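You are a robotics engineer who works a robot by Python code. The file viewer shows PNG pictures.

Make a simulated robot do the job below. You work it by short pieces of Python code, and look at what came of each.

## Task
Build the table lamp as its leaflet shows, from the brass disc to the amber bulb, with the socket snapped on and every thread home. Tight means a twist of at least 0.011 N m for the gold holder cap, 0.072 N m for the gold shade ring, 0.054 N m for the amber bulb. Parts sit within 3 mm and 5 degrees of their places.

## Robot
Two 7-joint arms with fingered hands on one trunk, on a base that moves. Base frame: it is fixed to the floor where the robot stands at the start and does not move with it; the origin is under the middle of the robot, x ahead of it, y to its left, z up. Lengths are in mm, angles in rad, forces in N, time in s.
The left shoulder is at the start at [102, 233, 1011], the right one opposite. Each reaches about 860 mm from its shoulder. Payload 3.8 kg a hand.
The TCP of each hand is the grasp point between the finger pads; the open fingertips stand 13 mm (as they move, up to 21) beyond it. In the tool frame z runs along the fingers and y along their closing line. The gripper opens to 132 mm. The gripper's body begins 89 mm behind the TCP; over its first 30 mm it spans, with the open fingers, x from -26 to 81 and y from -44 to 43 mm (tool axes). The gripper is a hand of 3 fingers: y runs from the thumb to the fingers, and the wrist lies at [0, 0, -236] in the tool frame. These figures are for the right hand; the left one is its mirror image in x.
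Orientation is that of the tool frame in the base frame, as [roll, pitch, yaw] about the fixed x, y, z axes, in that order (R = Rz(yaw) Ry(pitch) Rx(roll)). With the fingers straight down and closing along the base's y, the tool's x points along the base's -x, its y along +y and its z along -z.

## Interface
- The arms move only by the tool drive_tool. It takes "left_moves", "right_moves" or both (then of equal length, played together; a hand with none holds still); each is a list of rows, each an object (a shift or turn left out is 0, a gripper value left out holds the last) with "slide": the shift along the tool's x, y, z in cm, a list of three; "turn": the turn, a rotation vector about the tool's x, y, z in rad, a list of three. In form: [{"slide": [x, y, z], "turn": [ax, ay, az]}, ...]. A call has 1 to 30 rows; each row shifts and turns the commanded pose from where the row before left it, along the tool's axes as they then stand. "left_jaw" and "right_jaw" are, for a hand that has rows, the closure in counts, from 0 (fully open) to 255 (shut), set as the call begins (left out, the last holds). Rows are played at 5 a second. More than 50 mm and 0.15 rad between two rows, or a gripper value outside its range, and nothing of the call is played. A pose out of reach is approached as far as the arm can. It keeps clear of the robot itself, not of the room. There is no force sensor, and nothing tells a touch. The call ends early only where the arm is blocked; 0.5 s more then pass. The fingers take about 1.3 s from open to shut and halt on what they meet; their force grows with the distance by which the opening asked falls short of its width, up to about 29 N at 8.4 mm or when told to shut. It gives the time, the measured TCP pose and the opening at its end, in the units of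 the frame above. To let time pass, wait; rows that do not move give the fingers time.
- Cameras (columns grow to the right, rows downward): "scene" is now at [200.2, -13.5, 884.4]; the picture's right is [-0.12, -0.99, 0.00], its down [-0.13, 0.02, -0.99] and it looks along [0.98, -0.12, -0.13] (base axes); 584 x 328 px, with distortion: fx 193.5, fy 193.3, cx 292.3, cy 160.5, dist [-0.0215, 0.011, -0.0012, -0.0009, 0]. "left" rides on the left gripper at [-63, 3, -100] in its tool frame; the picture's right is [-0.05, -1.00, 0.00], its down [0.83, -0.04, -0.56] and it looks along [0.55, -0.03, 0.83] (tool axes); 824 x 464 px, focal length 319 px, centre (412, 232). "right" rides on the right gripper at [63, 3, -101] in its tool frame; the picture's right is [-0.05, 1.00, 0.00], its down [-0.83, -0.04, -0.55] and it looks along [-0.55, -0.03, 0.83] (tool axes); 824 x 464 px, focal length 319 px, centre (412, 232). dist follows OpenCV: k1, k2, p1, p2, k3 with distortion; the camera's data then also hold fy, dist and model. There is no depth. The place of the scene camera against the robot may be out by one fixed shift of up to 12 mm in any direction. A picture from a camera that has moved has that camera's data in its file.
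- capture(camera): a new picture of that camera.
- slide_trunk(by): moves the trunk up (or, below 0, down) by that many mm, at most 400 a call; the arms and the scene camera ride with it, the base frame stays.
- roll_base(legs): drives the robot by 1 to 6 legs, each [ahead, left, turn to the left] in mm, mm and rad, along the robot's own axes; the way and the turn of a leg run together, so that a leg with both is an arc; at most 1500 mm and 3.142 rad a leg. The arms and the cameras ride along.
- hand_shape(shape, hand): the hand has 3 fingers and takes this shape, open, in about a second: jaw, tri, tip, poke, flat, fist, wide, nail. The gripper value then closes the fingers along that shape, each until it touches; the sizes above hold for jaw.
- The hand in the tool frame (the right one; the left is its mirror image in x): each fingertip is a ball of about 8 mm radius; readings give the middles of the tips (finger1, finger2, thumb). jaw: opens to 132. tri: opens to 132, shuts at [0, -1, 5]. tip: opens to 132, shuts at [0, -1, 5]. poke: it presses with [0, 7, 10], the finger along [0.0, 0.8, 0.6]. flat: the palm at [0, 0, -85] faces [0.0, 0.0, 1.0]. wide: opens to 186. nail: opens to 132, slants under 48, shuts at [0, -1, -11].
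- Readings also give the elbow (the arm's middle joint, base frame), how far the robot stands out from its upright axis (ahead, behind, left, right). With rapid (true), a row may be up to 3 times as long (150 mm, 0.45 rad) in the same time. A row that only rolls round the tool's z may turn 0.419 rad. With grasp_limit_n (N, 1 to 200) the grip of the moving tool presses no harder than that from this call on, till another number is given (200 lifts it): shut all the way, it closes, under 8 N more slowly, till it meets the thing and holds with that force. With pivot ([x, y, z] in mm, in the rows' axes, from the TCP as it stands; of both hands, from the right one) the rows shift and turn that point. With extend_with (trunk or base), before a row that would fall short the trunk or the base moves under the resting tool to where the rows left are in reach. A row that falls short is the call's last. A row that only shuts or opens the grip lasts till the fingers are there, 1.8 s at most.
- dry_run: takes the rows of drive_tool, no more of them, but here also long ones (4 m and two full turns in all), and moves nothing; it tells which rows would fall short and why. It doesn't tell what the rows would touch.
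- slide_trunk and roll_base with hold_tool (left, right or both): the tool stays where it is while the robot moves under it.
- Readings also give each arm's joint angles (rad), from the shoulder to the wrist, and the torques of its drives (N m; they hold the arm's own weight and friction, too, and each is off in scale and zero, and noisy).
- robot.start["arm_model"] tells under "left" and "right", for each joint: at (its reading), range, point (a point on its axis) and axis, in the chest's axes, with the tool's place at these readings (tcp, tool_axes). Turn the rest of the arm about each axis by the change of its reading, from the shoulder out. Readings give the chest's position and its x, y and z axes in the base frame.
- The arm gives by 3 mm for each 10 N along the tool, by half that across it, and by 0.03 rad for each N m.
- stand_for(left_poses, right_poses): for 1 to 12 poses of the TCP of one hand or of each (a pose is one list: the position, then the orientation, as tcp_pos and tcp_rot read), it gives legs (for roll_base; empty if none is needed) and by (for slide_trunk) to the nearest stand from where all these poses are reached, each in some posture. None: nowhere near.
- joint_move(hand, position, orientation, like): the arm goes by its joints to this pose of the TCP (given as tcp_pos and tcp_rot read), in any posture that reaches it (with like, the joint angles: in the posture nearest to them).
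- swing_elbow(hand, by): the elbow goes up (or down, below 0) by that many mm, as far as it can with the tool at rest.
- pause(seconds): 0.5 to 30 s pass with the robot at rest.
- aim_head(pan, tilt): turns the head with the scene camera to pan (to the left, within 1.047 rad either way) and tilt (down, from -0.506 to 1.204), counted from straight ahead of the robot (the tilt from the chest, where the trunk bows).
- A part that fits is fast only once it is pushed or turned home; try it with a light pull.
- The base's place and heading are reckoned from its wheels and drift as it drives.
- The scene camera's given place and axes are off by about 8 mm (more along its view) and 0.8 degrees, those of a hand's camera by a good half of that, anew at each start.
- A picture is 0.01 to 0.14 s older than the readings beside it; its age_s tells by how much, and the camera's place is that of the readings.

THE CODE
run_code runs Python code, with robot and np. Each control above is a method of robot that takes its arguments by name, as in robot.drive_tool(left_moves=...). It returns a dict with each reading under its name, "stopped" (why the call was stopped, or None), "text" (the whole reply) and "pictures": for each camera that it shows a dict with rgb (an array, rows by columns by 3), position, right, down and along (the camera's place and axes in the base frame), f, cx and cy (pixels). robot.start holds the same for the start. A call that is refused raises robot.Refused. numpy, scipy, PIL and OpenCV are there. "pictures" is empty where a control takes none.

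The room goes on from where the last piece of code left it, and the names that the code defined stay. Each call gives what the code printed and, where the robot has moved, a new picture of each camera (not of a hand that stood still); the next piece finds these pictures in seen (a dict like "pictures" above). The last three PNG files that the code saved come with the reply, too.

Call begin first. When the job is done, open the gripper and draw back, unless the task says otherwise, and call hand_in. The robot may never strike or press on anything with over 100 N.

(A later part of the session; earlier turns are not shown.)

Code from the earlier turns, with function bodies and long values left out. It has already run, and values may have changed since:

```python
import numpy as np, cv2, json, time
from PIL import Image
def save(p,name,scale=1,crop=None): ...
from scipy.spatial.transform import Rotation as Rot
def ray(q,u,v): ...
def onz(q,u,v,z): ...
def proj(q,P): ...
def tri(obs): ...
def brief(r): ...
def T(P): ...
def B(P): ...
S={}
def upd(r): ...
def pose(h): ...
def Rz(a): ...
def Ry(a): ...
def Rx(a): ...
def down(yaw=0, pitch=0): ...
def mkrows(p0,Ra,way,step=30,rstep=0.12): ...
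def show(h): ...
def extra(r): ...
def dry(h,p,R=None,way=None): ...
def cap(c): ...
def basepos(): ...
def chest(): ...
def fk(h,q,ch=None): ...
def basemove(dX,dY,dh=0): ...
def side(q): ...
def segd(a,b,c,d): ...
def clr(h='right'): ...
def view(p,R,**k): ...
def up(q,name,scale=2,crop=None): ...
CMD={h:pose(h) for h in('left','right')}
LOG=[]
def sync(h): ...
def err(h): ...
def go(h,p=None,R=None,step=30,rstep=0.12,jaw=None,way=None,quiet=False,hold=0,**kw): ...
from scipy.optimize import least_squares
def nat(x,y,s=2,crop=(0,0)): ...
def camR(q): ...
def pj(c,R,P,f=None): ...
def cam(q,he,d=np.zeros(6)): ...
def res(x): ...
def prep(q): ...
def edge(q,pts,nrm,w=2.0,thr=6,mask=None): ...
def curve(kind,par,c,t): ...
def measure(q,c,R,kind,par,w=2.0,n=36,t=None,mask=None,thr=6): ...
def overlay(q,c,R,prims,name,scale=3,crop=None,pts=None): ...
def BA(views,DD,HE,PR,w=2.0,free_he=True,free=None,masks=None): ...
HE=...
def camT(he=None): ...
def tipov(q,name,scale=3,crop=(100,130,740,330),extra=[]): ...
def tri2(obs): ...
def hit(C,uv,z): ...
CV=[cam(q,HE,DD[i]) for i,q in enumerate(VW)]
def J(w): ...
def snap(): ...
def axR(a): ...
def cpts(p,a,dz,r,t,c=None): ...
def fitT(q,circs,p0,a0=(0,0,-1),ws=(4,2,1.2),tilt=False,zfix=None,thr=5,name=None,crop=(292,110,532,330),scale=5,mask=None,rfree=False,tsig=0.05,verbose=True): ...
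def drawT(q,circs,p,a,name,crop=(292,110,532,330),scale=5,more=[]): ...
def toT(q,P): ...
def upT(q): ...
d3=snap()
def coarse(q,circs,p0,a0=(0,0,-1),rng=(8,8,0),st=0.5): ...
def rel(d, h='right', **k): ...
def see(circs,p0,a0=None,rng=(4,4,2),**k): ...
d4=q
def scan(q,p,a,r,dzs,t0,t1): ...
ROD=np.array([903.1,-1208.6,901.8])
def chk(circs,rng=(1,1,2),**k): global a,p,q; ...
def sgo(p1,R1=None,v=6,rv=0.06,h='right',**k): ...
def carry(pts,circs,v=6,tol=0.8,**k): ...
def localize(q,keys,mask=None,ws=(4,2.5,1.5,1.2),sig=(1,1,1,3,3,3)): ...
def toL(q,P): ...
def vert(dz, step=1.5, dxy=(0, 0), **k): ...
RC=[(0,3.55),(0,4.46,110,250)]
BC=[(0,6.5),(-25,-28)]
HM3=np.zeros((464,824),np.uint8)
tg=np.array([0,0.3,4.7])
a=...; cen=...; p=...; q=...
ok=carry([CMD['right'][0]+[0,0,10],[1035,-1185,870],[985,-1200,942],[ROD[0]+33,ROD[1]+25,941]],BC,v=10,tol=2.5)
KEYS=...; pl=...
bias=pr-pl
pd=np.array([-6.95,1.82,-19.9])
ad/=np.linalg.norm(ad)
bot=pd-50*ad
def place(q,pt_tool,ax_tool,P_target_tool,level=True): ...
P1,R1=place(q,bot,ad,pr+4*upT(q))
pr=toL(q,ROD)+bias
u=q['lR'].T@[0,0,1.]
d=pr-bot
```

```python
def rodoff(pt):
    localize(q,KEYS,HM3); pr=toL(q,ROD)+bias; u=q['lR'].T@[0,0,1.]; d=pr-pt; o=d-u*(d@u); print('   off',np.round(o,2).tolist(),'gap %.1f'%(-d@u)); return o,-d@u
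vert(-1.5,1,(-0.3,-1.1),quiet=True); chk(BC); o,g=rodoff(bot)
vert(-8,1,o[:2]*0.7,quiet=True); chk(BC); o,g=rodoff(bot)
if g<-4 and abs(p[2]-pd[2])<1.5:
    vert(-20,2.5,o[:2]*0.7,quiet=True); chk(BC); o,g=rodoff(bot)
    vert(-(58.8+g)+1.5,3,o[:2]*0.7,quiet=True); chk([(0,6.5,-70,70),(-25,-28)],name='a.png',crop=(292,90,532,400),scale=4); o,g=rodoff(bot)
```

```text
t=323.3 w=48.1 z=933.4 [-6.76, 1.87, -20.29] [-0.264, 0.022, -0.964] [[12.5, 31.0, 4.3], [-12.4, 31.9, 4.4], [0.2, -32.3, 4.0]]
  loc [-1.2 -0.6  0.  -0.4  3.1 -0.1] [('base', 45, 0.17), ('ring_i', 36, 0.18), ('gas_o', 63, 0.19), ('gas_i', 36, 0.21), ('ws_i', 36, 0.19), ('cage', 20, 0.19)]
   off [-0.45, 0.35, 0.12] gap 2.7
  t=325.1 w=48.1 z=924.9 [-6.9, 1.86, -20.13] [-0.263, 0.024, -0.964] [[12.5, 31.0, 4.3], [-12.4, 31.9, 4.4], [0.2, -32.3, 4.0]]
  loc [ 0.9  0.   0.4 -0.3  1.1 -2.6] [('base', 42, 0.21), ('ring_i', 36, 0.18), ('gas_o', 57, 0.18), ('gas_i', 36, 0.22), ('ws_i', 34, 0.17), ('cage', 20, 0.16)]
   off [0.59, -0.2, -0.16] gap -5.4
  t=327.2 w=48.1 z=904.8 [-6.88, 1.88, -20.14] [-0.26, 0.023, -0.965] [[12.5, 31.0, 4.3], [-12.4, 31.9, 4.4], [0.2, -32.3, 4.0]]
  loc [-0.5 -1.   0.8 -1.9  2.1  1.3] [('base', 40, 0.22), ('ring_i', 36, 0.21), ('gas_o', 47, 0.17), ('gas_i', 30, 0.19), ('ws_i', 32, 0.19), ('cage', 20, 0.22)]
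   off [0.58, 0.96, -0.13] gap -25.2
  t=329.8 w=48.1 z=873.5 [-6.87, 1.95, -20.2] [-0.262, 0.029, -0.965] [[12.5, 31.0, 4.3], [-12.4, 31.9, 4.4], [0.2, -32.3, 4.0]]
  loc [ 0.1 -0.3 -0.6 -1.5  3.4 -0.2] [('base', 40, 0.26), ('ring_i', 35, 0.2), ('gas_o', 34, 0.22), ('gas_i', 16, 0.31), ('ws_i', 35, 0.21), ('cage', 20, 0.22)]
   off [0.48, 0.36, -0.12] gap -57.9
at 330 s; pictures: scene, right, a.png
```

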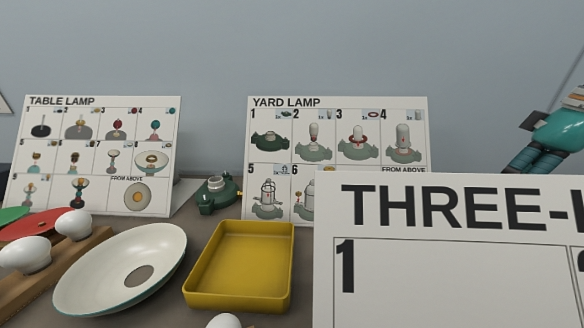

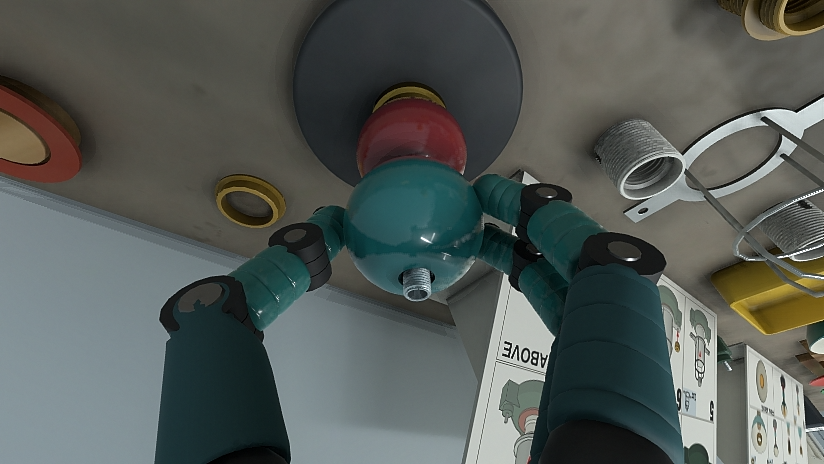

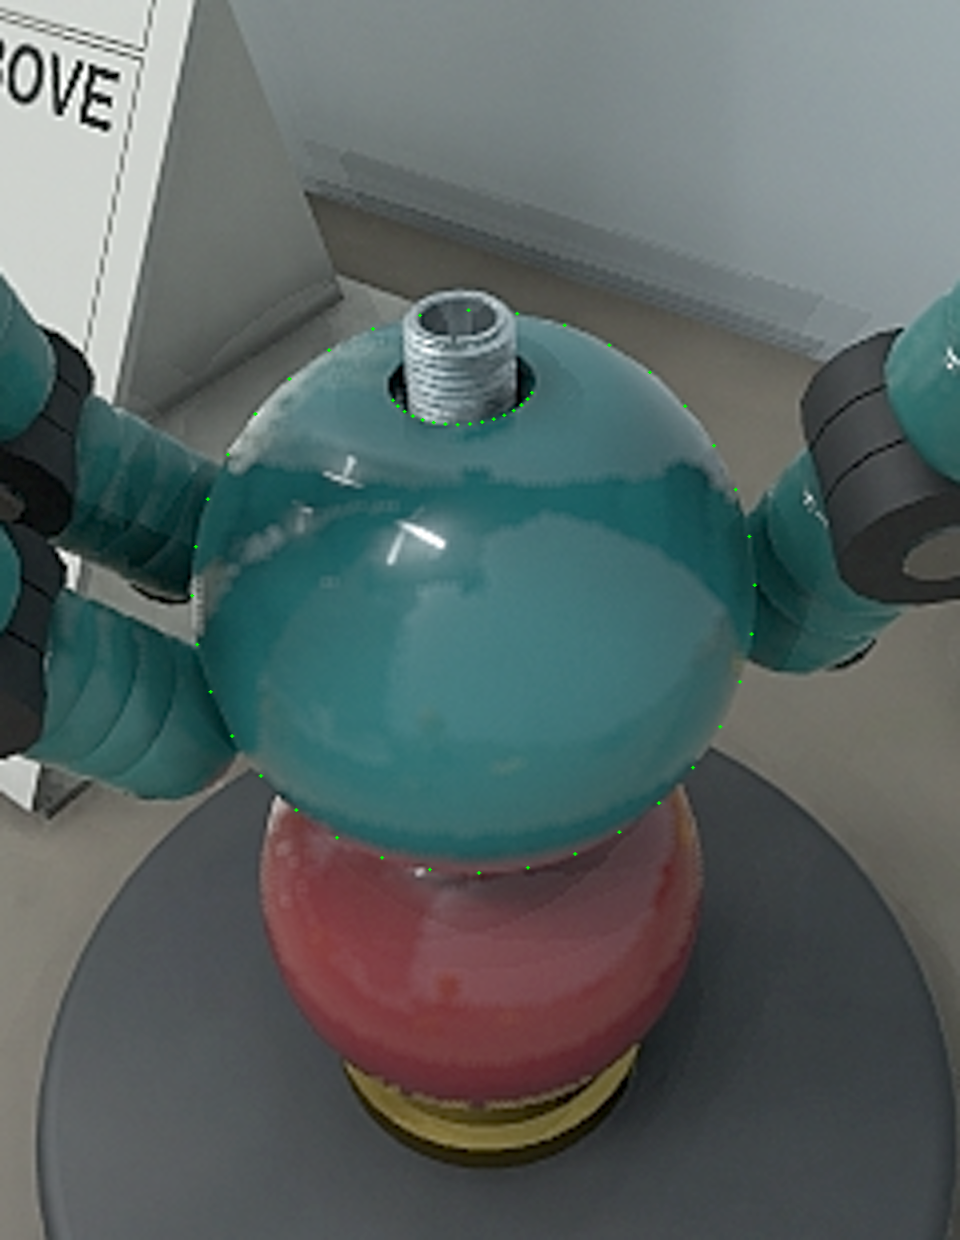

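```python
go('right',jaw=J(76),grasp_limit_n=200,hold=1,quiet=True)
vert(85,10)
q=snap(); up(q,'a.png',3,(262,150,562,464))
CAP=np.array([753.2,-1248.5,764.])
go('right',way=[([850,-1250,970],down(-0.8)),([800,-1250,950],down(-2.2))],step=15,rstep=0.11); clr()
go('right',[765,-1250,870],down(-2.6),step=8); clr()
k1=snap(); up(k1,'b.png',5,(292,180,532,380))
```

```text
right t=333.4 p [  904.  -1211.1   957.3] err [-0.3  1.4 -0.5] rerr(mrad) [2.  3.5 7.8] w 75.5 q [1.037, 1.906, -1.19, 1.735, 1.951, -0.993, -1.866]
right t=339.2 p [  799.5 -1248.8   951.6] err [-0.5  1.2  1.6] rerr(mrad) [2.3 1.5 3.4] w 75.5 q [0.97, 2.077, -1.21, 1.981, 1.876, -1.119, 1.138]
   elbow [  550.7 -1358.6  1310.1] wrist [  800.6 -1249.8  1187.2] leaflet d: upper 253 fore 207 hand 145 chest [ 328.8 -867.4 1180.4]
right t=341.8 p [  762.1 -1248.8   871.4] err [-2.9  1.2  1.4] rerr(mrad) [2.6 2.7 6.4] w 75.6 q [0.845, 2.073, -1.309, 2.101, 1.735, -0.852, 1.634]
   elbow [  561.3 -1355.5  1299.7] wrist [  763.3 -1248.5  1107. ] leaflet d: upper 244 fore 131 hand 108 chest [ 333.4 -865.4 1173.7]
at 342 s; pictures: scene, right, a.png, b.png
```

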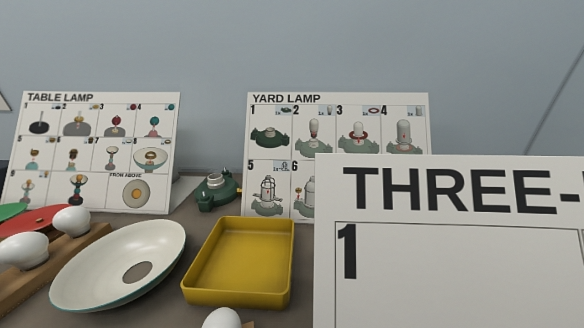

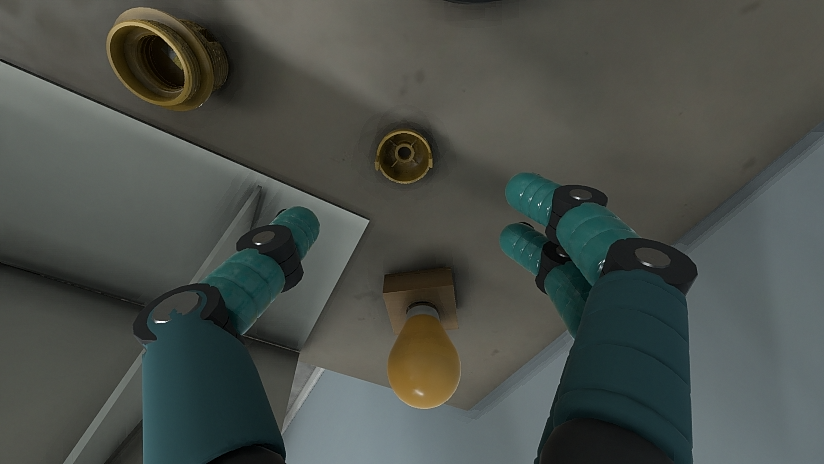

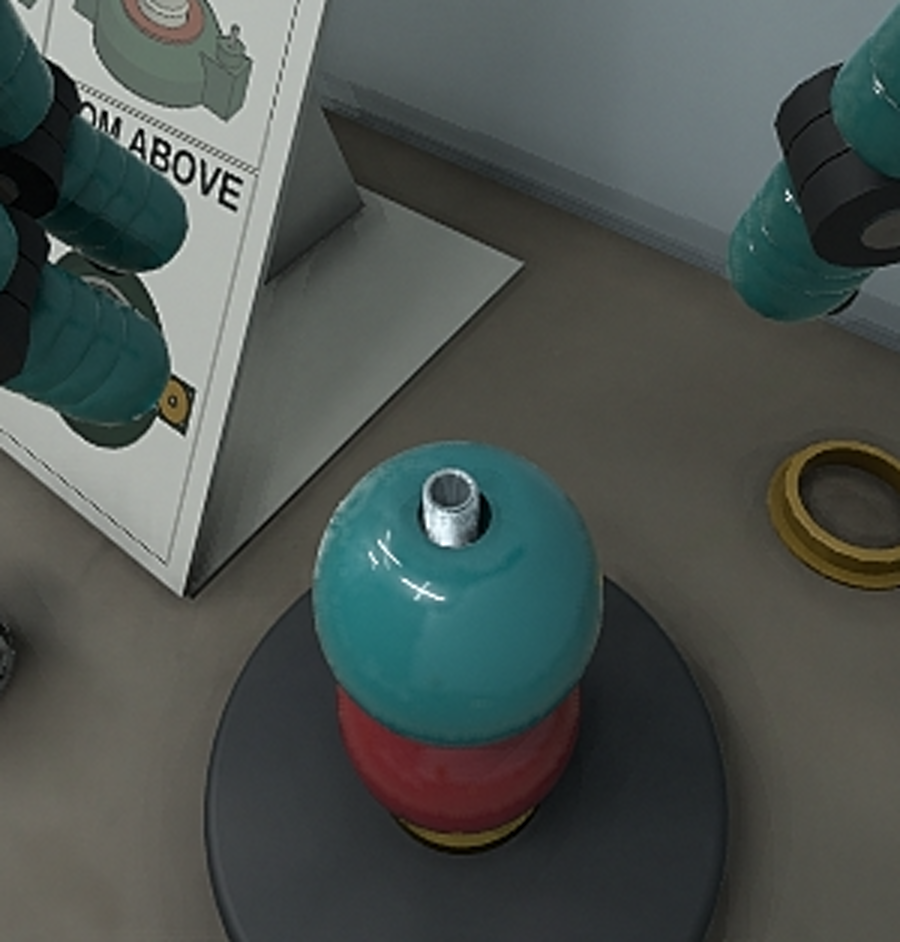

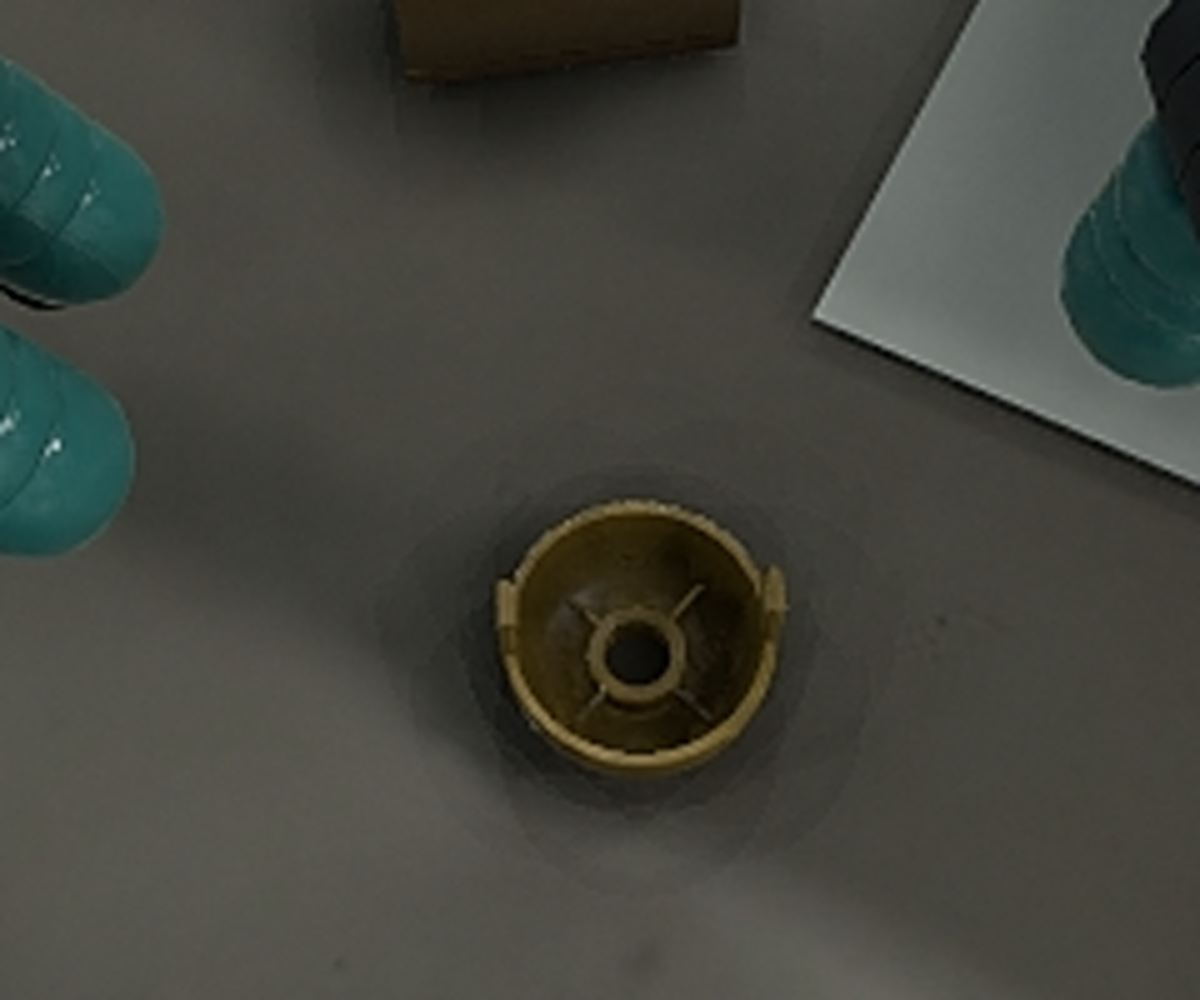

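```python
print('gusset foot',tri2([(CV[2],nat(1195,578)),(CV[3],nat(1019,413)),(cam(k1,HE),(260,186))]),'top',tri2([(CV[2],nat(1540,245)),(CV[3],nat(1095,88))]) )
go('right',[762,-1250,870],down(-1.25),step=8,jaw=J(58)); clr()
k2=snap()
go('right',[754,-1249,825],step=6); clr()
k3=snap(); up(k3,'a.png',6,(322,200,502,370))
up(d4,'b.png',6,(590,230,750,370))
```

```text
gusset foot (array([  682.1, -1166.5,   766.7]), [0.45, 0.48, 0.89]) top (array([  624.9, -1169.5,   961.9]), [6.46, 6.46])
right t=344.5 p [  760.4 -1247.9   869.3] err [-1.6  2.1 -0.7] rerr(mrad) [ 4.   0.7 15.4] w 57.5 q [0.827, 2.08, -1.304, 2.108, 1.733, -0.834, 0.278]
   elbow [  560.1 -1355.1  1301.5] wrist [  760.1 -1249.9  1105.7] leaflet d: upper 245 fore 128 hand 105 chest [ 333.4 -865.4 1173.7]
right t=346.6 p [  753.4 -1249.7   827.1] err [-0.6 -0.7  2.1] rerr(mrad) [ 6.5 -0.5 11.4] w 57.5 q [0.764, 1.995, -1.346, 2.086, 1.621, -0.742, 0.353]
   elbow [  577.8 -1356.9  1279.5] wrist [  753.1 -1250.6  1061.9] leaflet d: upper 239 fore 97 hand 98 chest [ 333.4 -865.4 1173.7]
at 347 s; pictures: scene, right, a.png, b.png
```

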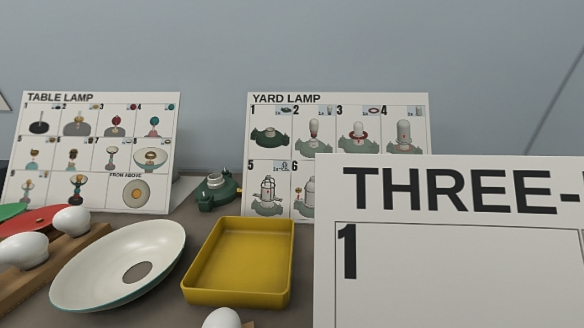

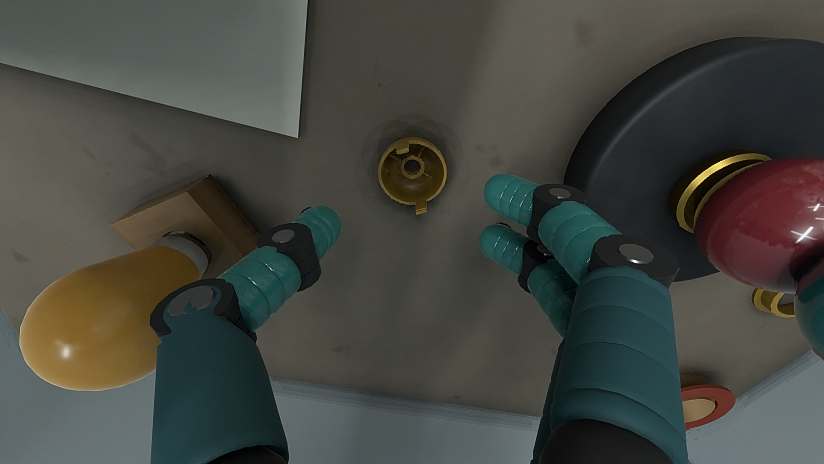

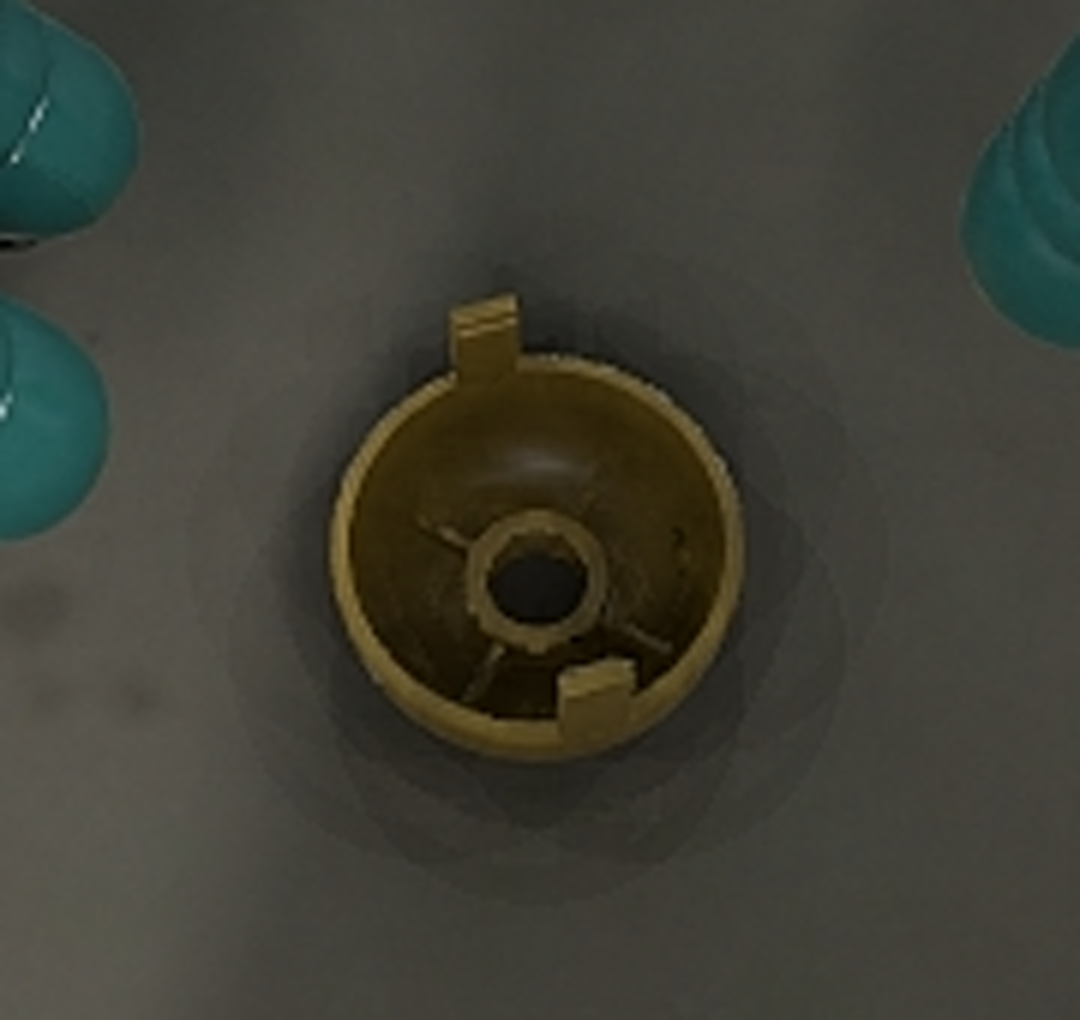

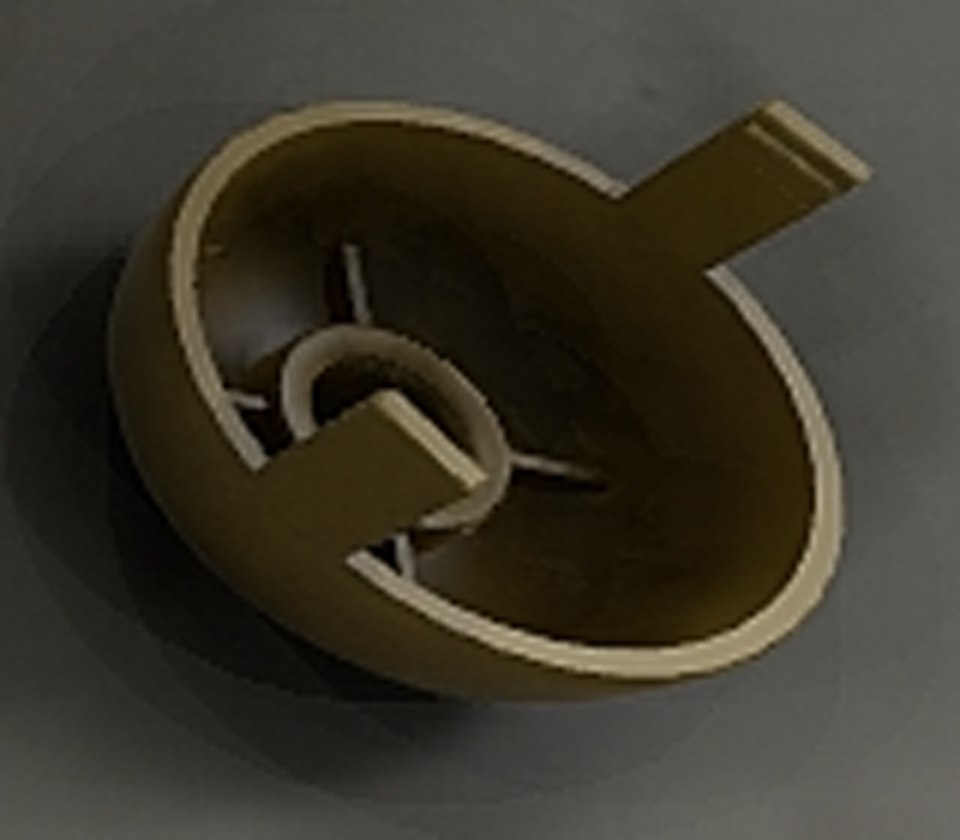

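```python
def ov2(q,prims,name,crop,scale=6,d=np.zeros(6)):
    im=overlay(dict(rgb=(255*(q['rgb']/255.)**0.7).astype(np.uint8)),*cam(q,HE,d),prims,None,scale,crop); 
    if name: Image.fromarray(im).save(name)
    return im
C4=cam(d4,HE); Ck=cam(k3,HE); Ck1=cam(k1,HE)
print('boss',tri2([(C4,nat(397,425,6,(590,230))),(Ck,nat(538,580,6,(322,200))),(Ck1,nat(638,655,5,(292,180)))]))
print('prong A tip',tri2([(C4,nat(820,137,6,(590,230))),(Ck,nat(597,675,6,(322,200))),(Ck1,nat(773,590,5,(292,180)))]))
print('prong B tip',tri2([(C4,nat(432,440,6,(590,230))),(Ck,nat(483,306,6,(322,200))),(Ck1,nat(507,602,5,(292,180)))]))
CP=dict(ri=['c',[753.4,-1248.2,776.5,17.0]],ro=['c',[753.4,-1248.2,776.5,18.6]],bi=['c',[753.4,-1248.2,764,4.6]],bo=['c',[753.4,-1248.2,764,6.8]])
a1=ov2(k3,CP.values(),None,(332,215,492,355));a2=ov2(d4,CP.values(),None,(590,230,750,370))
Image.fromarray(np.hstack([a1,a2])).save('a.png')
```

```text
boss (array([  753.4, -1247.9,   763.7]), [0.6, 0.48, 0.53])
prong A tip (array([  744.6, -1233.5,   784.9]), [0.15, 0.2, 0.29])
prong B tip (array([  762.3, -1263.1,   784.6]), [1.29, 1.18, 0.94])
at 347 s; pictures: a.png
```

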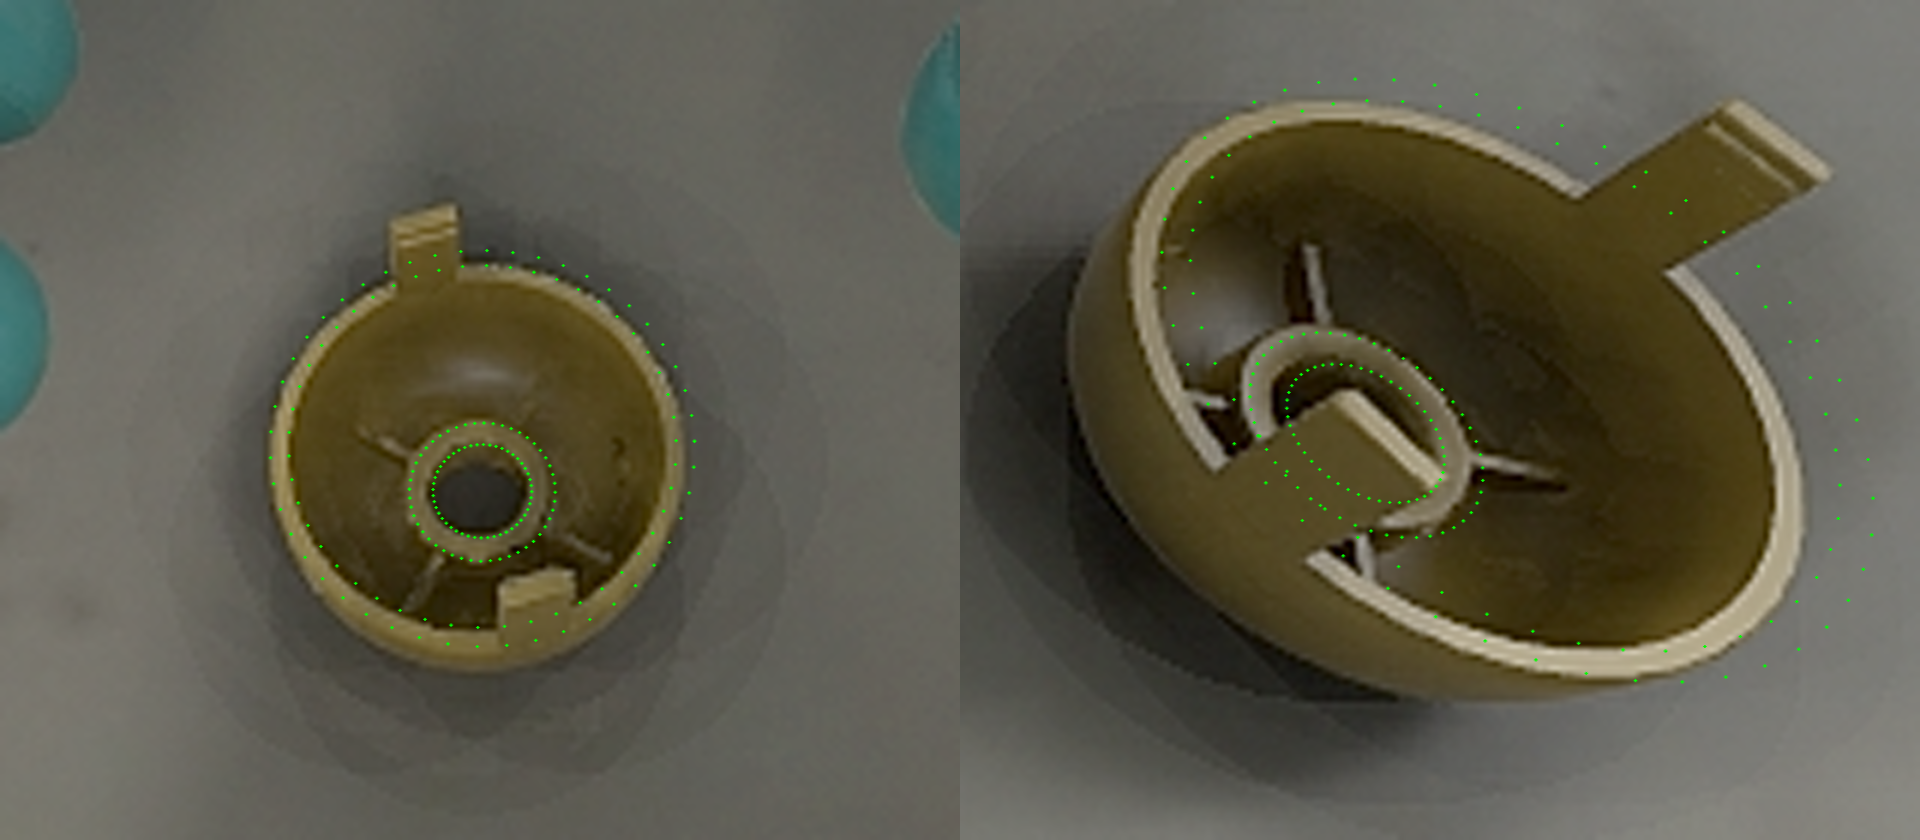

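```python
def shapefit(views,circs,P,ws=(2,1.2,1.0),rng=(3,3,2),thr=5):
    c,R=camT(); ps=[coarse(q,circs,toT(q,P),upT(q),rng) for q in views]; mk=np.zeros((464,824),np.uint8)
    sh=np.array([cc[:2] for cc in circs],float); Pw=np.array(P,float)
    for w in ws:
        ms=[]
        for i,q in enumerate(views):
            for j,cc in enumerate(circs):
                t=np.radians(np.linspace(cc[2],cc[3],int(abs(cc[3]-cc[2])/6)+2)) if len(cc)>2 else np.linspace(0,2*np.pi,60,endpoint=False)
                u=pj(c,R,cpts(ps[i],upT(q),*sh[j],t,c)); d=pj(c,R,cpts(ps[i],upT(q),*sh[j],t+1e-3,c))-u; d/=np.linalg.norm(d,axis=1)[:,None]
                nr=np.stack([d[:,1],-d[:,0]],1); e,ok=edge(q,u,nr,w,thr,mk)
                if ok.sum()>2: ms.append((i,j,t[ok],e[ok],nr[ok]))
        n=len(views); sh0=sh.copy()
        def f(x):
            pp=x[:3*n].reshape(-1,3); s_=x[3*n+3:].reshape(-1,2)
            o=[np.sum((pj(c,R,cpts(pp[i],upT(views[i]),*s_[j],t,c))-e)*nr,1)/0.4 for i,j,t,e,nr in ms]
            o+=[(pp[i]-toT(q,x[3*n:3*n+3]))/0.7 for i,q in enumerate(views)]
            return np.concatenate(o+[[s_[0,0]*100],(s_-sh0).ravel()/3])
        s=least_squares(f,np.r_[np.ravel(ps),Pw,sh.ravel()],loss='soft_l1')
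        ps=list(s.x[:3*n].reshape(-1,3)); Pw=s.x[3*n:3*n+3]; sh=s.x[3*n+3:].reshape(-1,2)
    print('P',np.round(Pw,2).tolist(),'shape',np.round(sh,2).tolist(),'rms',np.sqrt(np.mean(s.fun**2))*.4)
    return Pw,[(*sh[j],*cc[2:]) for j,cc in enumerate(circs)],ps
CC=[(0,16.7),(0,18.3),(-9.3,4.6),(-9.3,6.7)]
Pw,CC,ps=shapefit([k1,k2,k3,d3,d4],CC,[753.4,-1248,773])
a1=drawT(k3,CC,ps[2],upT(k3),None,(332,215,492,355),6);a2=drawT(d4,CC+[(-6,18.3,30,150),(-10,16.5,30,150),(-14,12,30,150)],ps[4],upT(d4),None,(590,230,750,370),6)
Image.fromarray(np.hstack([a1,a2])).save('a.png')
```

```text
P [753.5, -1247.6, 773.78] shape [[-0.0, 16.7], [-0.03, 18.19], [-9.66, 4.68], [-9.48, 6.71]] rms 0.2659210126983468
at 347 s; pictures: a.png
```

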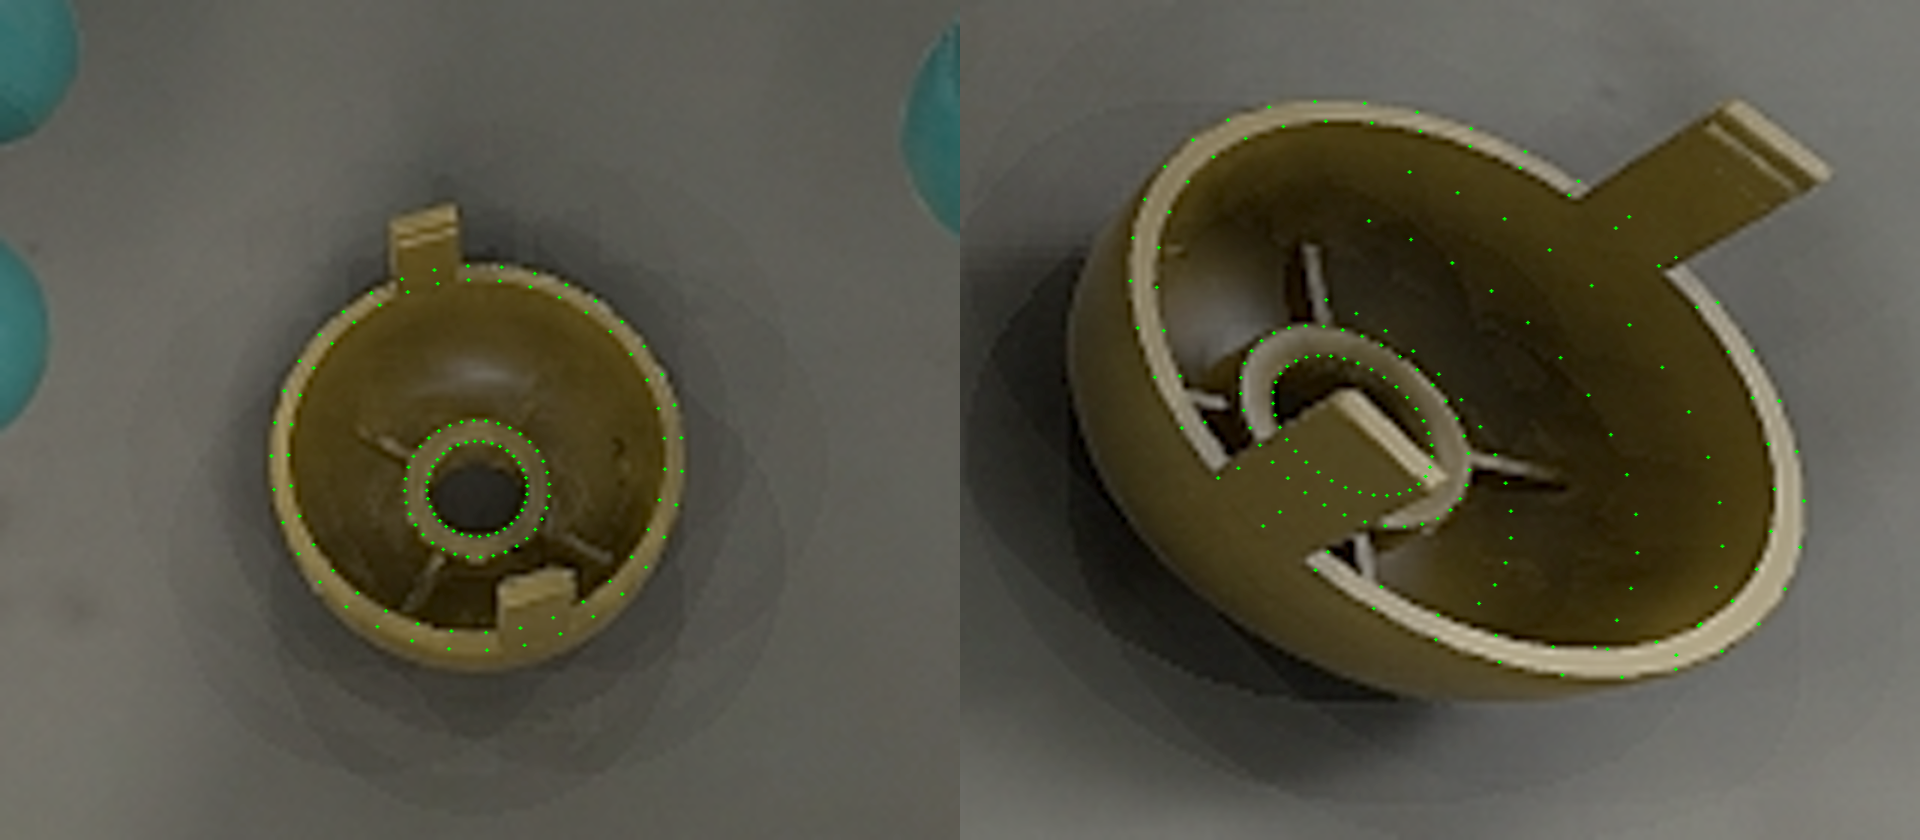

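```python
CC=[(0,16.7),(0,18.2),(-9.6,4.68),(-9.5,6.7)]
p=ps[2]; print(p)
rel([p[0],p[1]-1.3,p[2]-22],step=5); clr()
q,p,a=see(CC,[0,1.3,22],rng=(4,4,3))
if abs(p[0])<3 and abs(p[1]-1.3)<3:
    rel([p[0],p[1]-1.3,p[2]-1.8],step=3); clr()
    q,p,a=see(CC,[0,1.3,1.8],rng=(3,3,2),name='a.png')
```

```text
[ 1.2  0.9 52.6]
right t=348.4 p [  751.3 -1248.3   794.2] err [-1.9 -0.3 -0.2] rerr(mrad) [ 4.6 -1.2 11.4] w 57.5 q [0.726, 1.922, -1.367, 2.054, 1.534, -0.698, 0.417]
   elbow [  590.8 -1357.8  1259.3] wrist [  750.6 -1249.3  1031. ] leaflet d: upper 228 fore 81 hand 96 chest [ 333.4 -865.4 1173.7]
  fit p [-0.83, 3.08, 21.07] axis [0.004, 0.003, -1.0] r  [(0, 53, 0.23), (1, 53, 0.38), (2, 60, 0.23), (3, 57, 0.36)]
  world [  754.5 -1247.9   773.1]
right t=350.1 p [  753.9 -1248.    774.6] err [-1.3  0.2 -0.5] rerr(mrad) [ 6.5 -0.5 11.4] w 57.5 q [0.707, 1.866, -1.375, 2.014, 1.496, -0.677, 0.44]
   elbow [  599.9 -1357.6  1243.3] wrist [  753.  -1248.7  1010.8] leaflet d: upper 217 fore 75 hand 100 chest [ 333.4 -865.4 1173.7]
  fit p [-0.48, 0.72, 0.99] axis [0.006, 0.003, -1.0] r  [(0, 54, 0.21), (1, 50, 0.42), (2, 60, 0.26), (3, 54, 0.32)]
  world [  754.7 -1248.2   773.6]
at 350 s; pictures: scene, right, a.png
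```

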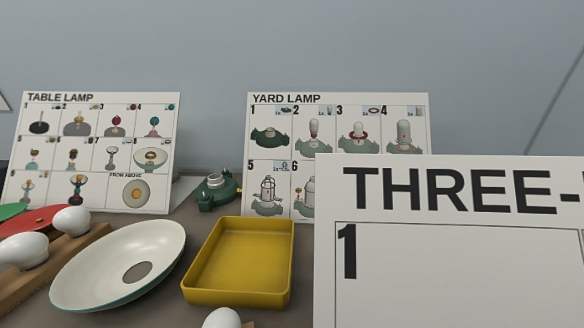

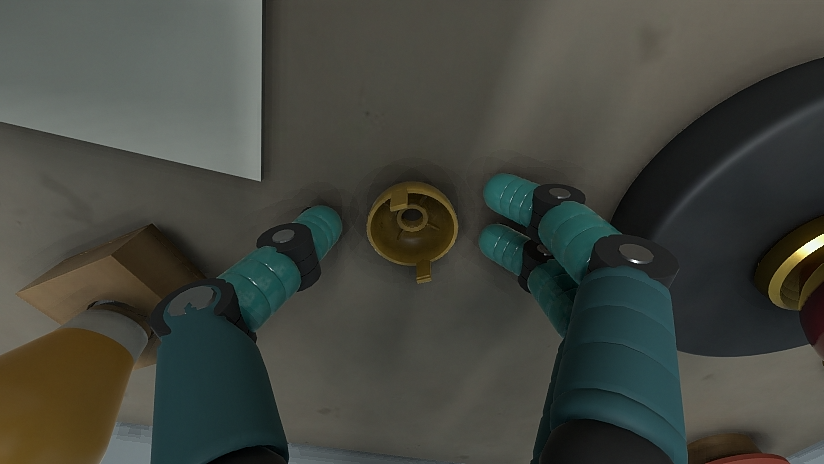

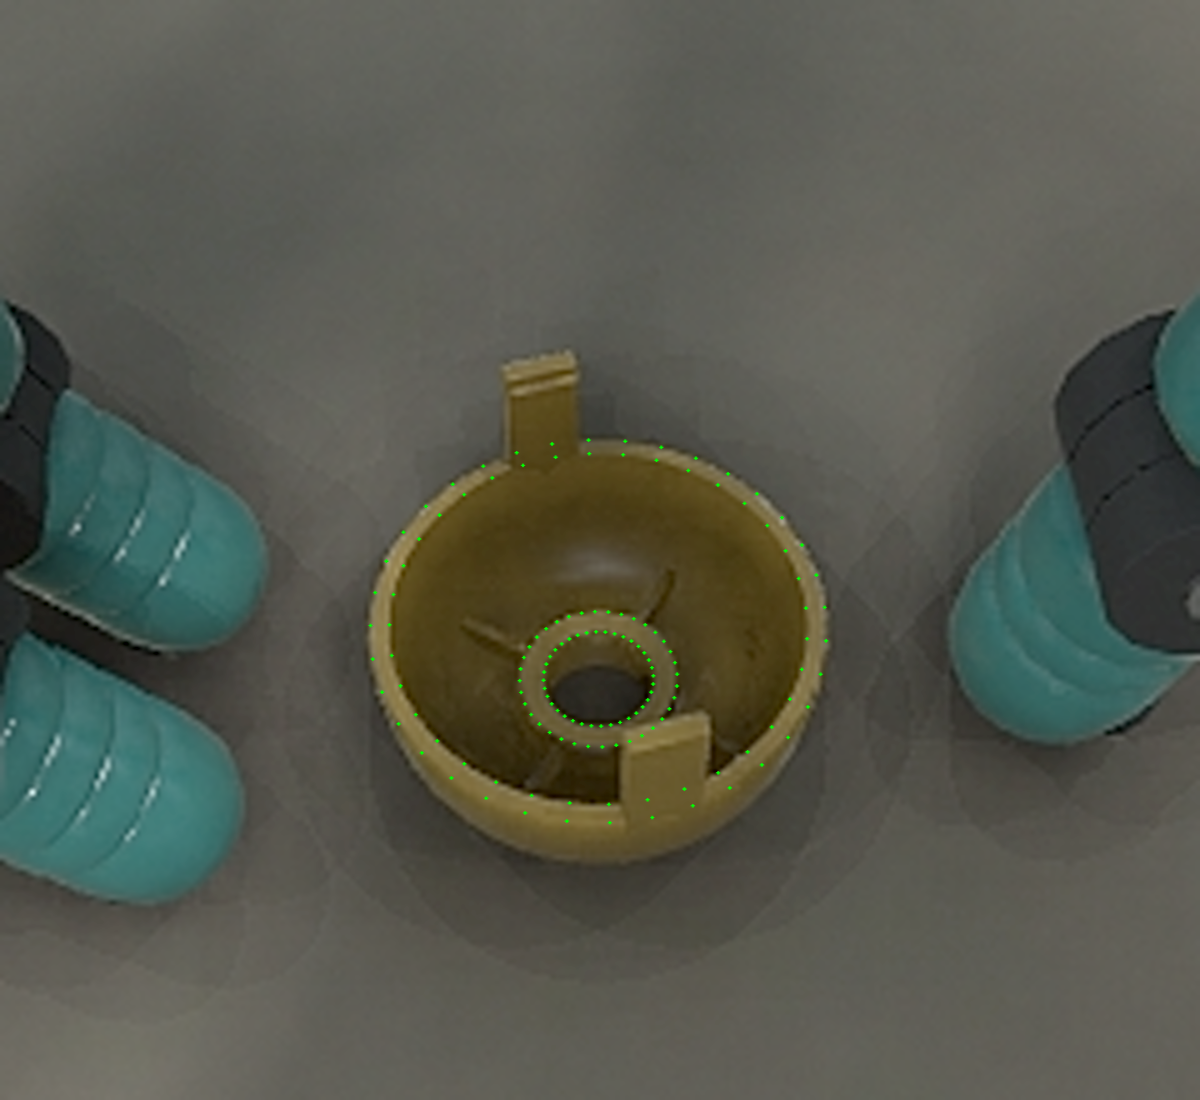

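```python
def grip(N,pre=None,wait=6):
    if pre: go('right',jaw=J(pre),grasp_limit_n=200,quiet=True)
    go('right',jaw=255,grasp_limit_n=N,quiet=True)
    for i in range(wait):
        w=S['right_grip_width']; upd(robot.pause(seconds=0.5))
        if abs(S['right_grip_width']-w)<0.25: break
    print('  grip',S['right_grip_width'],S['right_fingertips'])
rel([-0.4,-0.4,-0.7],quiet=True)
grip(7,pre=42)
p=np.array([0,1.2,1.7]); chk(CC,rng=(2,2,2))
ok=carry([CMD['right'][0]+[0,0,8],[765,-1250,830]],CC,v=8,tol=1.5); chk(CC,name='a.png')
```

```text
grip 28.5 [[12.2, 20.9, 4.0], [-12.2, 22.1, 5.0], [0.6, -24.3, 3.9]]
  t=353.2 w=28.5 z=775.4 [-0.72, 0.73, 1.37] [-0.009, 0.007, -1.0] [[12.2, 20.9, 4.0], [-12.2, 22.1, 5.0], [0.6, -24.3, 3.9]]
  t=354.1 w=28.5 z=785.1 [-0.7, 0.73, 1.32] [-0.011, 0.008, -1.0] [[12.2, 20.9, 4.0], [-12.2, 22.1, 5.0], [0.6, -24.3, 3.9]]
  t=356.6 w=28.5 z=830.5 [-0.59, 0.7, 1.24] [-0.012, 0.003, -1.0] [[12.2, 20.9, 4.0], [-12.2, 22.1, 5.0], [0.6, -24.3, 3.9]]
  t=356.6 w=28.5 z=830.5 [-0.59, 0.7, 1.23] [-0.011, 0.003, -1.0] [[12.2, 20.9, 4.0], [-12.2, 22.1, 5.0], [0.6, -24.3, 3.9]]
at 357 s; pictures: scene, right, a.png
```

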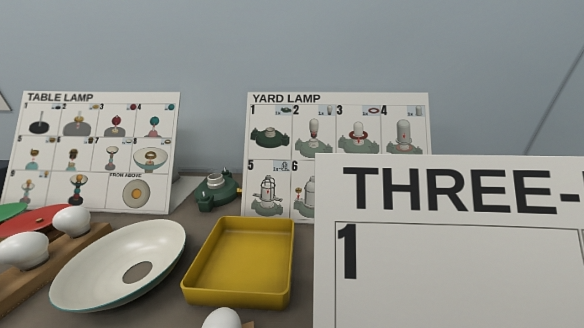

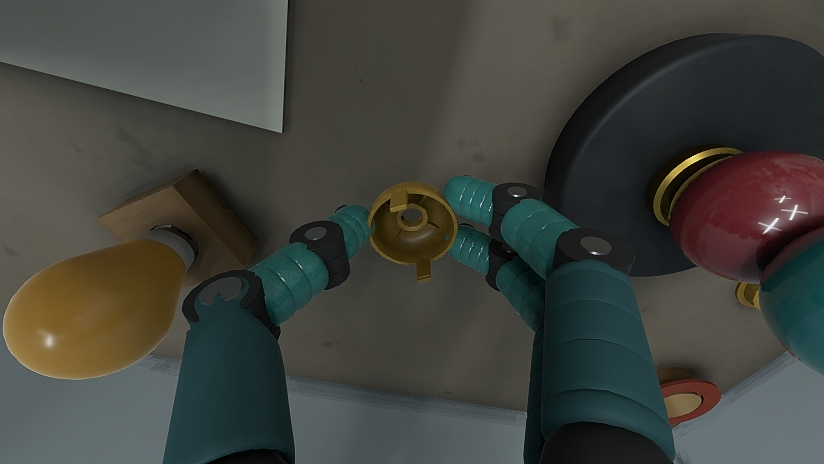

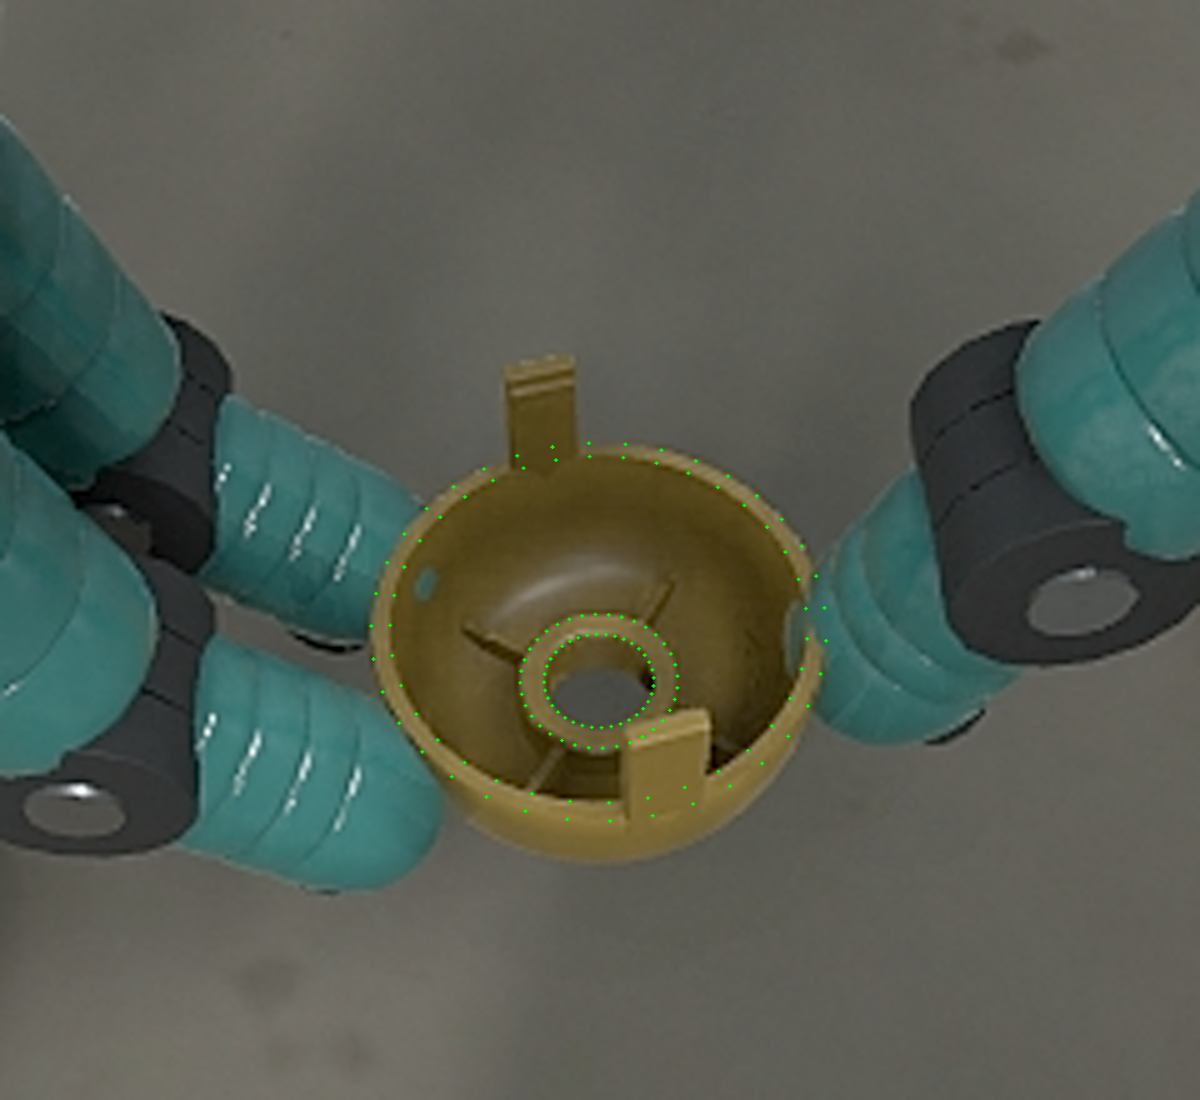

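```python
errs=np.array([Rot.from_matrix(l[3][1]@l[2].T).as_rotvec() for l in LOG[-14:]]); E=errs.mean(0); print(E*1000,errs.std(0)*1000)
CMD['right']=(CMD['right'][0]+np.mean([l[3][0]-l[1] for l in LOG[-5:]],0),Rot.from_rotvec(E).as_matrix()@CMD['right'][1])
ok=carry([[800,-1250,940]],CC,v=12,tol=1.5)
sgo([870,-1230,945],down(0.2),v=10,rv=0.11); chk(CC)
sgo([ROD[0]-5,ROD[1]+34,932],down(1.7),v=10,rv=0.11); chk(CC); clr()
pd,ad=p,a
KEYS=['base','ring_i','gas_o','gas_i','ws_i','cage']
localize(q,KEYS,HM3); pl=toL(q,ROD); print(pl,toT(q,ROD),np.round(upT(q),3).tolist())
pr=coarse(q,RC,pl,upT(q),(4,4,0))
pr,ar=fitT(q,RC,pr,upT(q),ws=(1.5,1.2),zfix=pr[2])
drawT(q,CC,pd,ad,'a.png',(292,150,532,440),4,more=[(RC,pr,upT(q))]);
```

```text
[ 3.9  1.  10. ] [2.3 2.6 2.9]
  t=360.2 w=28.5 z=940.6 [-0.49, 0.7, 1.28] [0.015, 0.007, -1.0] [[12.0, 21.3, 6.2], [-12.2, 22.1, 5.0], [0.6, -24.3, 3.9]]
right t=364.8 p [  869.9 -1230.6   945.2] err [-0.1 -0.6  0.2] rerr(mrad) [-2.9 -3.6 -3.4] w 28.5 q [1.026, 1.883, -1.11, 1.761, 1.827, -1.26, -1.244]
  t=364.8 w=28.5 z=945.2 [-0.4, 0.72, 1.07] [0.012, 0.006, -1.0] [[12.0, 21.3, 6.2], [-12.2, 22.1, 5.0], [0.6, -24.3, 3.9]]
right t=369.5 p [  897.8 -1175.1   930.8] err [-0.3 -0.5 -1.2] rerr(mrad) [-0.1  0.6 -7.4] w 28.2 q [1.098, 1.691, -1.101, 1.696, 1.731, -1.337, -2.613]
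  t=369.5 w=28.2 z=930.8 [-0.78, 0.83, 1.55] [0.006, 0.011, -1.0] [[12.0, 21.3, 6.2], [-12.2, 22.1, 5.0], [0.6, -24.3, 3.9]]
   elbow [  651.9 -1329.2  1233.7] wrist [  900.3 -1175.8  1169.4] leaflet d: upper 198 fore 200 hand 247 chest [ 333.5 -866.9 1177. ]
  loc [ 0.4  0.5  0.7  0.4 -0.8  0.1] [('base', 40, 0.19)]
[34.4 -0.7 29.7] [33.9 -1.2 29. ] [-0.0, 0.001, -1.0]
  fit p [34.48, -0.51, 29.7] axis [-0.0, 0.001, -1.0] r  [(0, 56, 0.36), (1, 25, 0.33)]
at 370 s; pictures: scene, right, a.png
```

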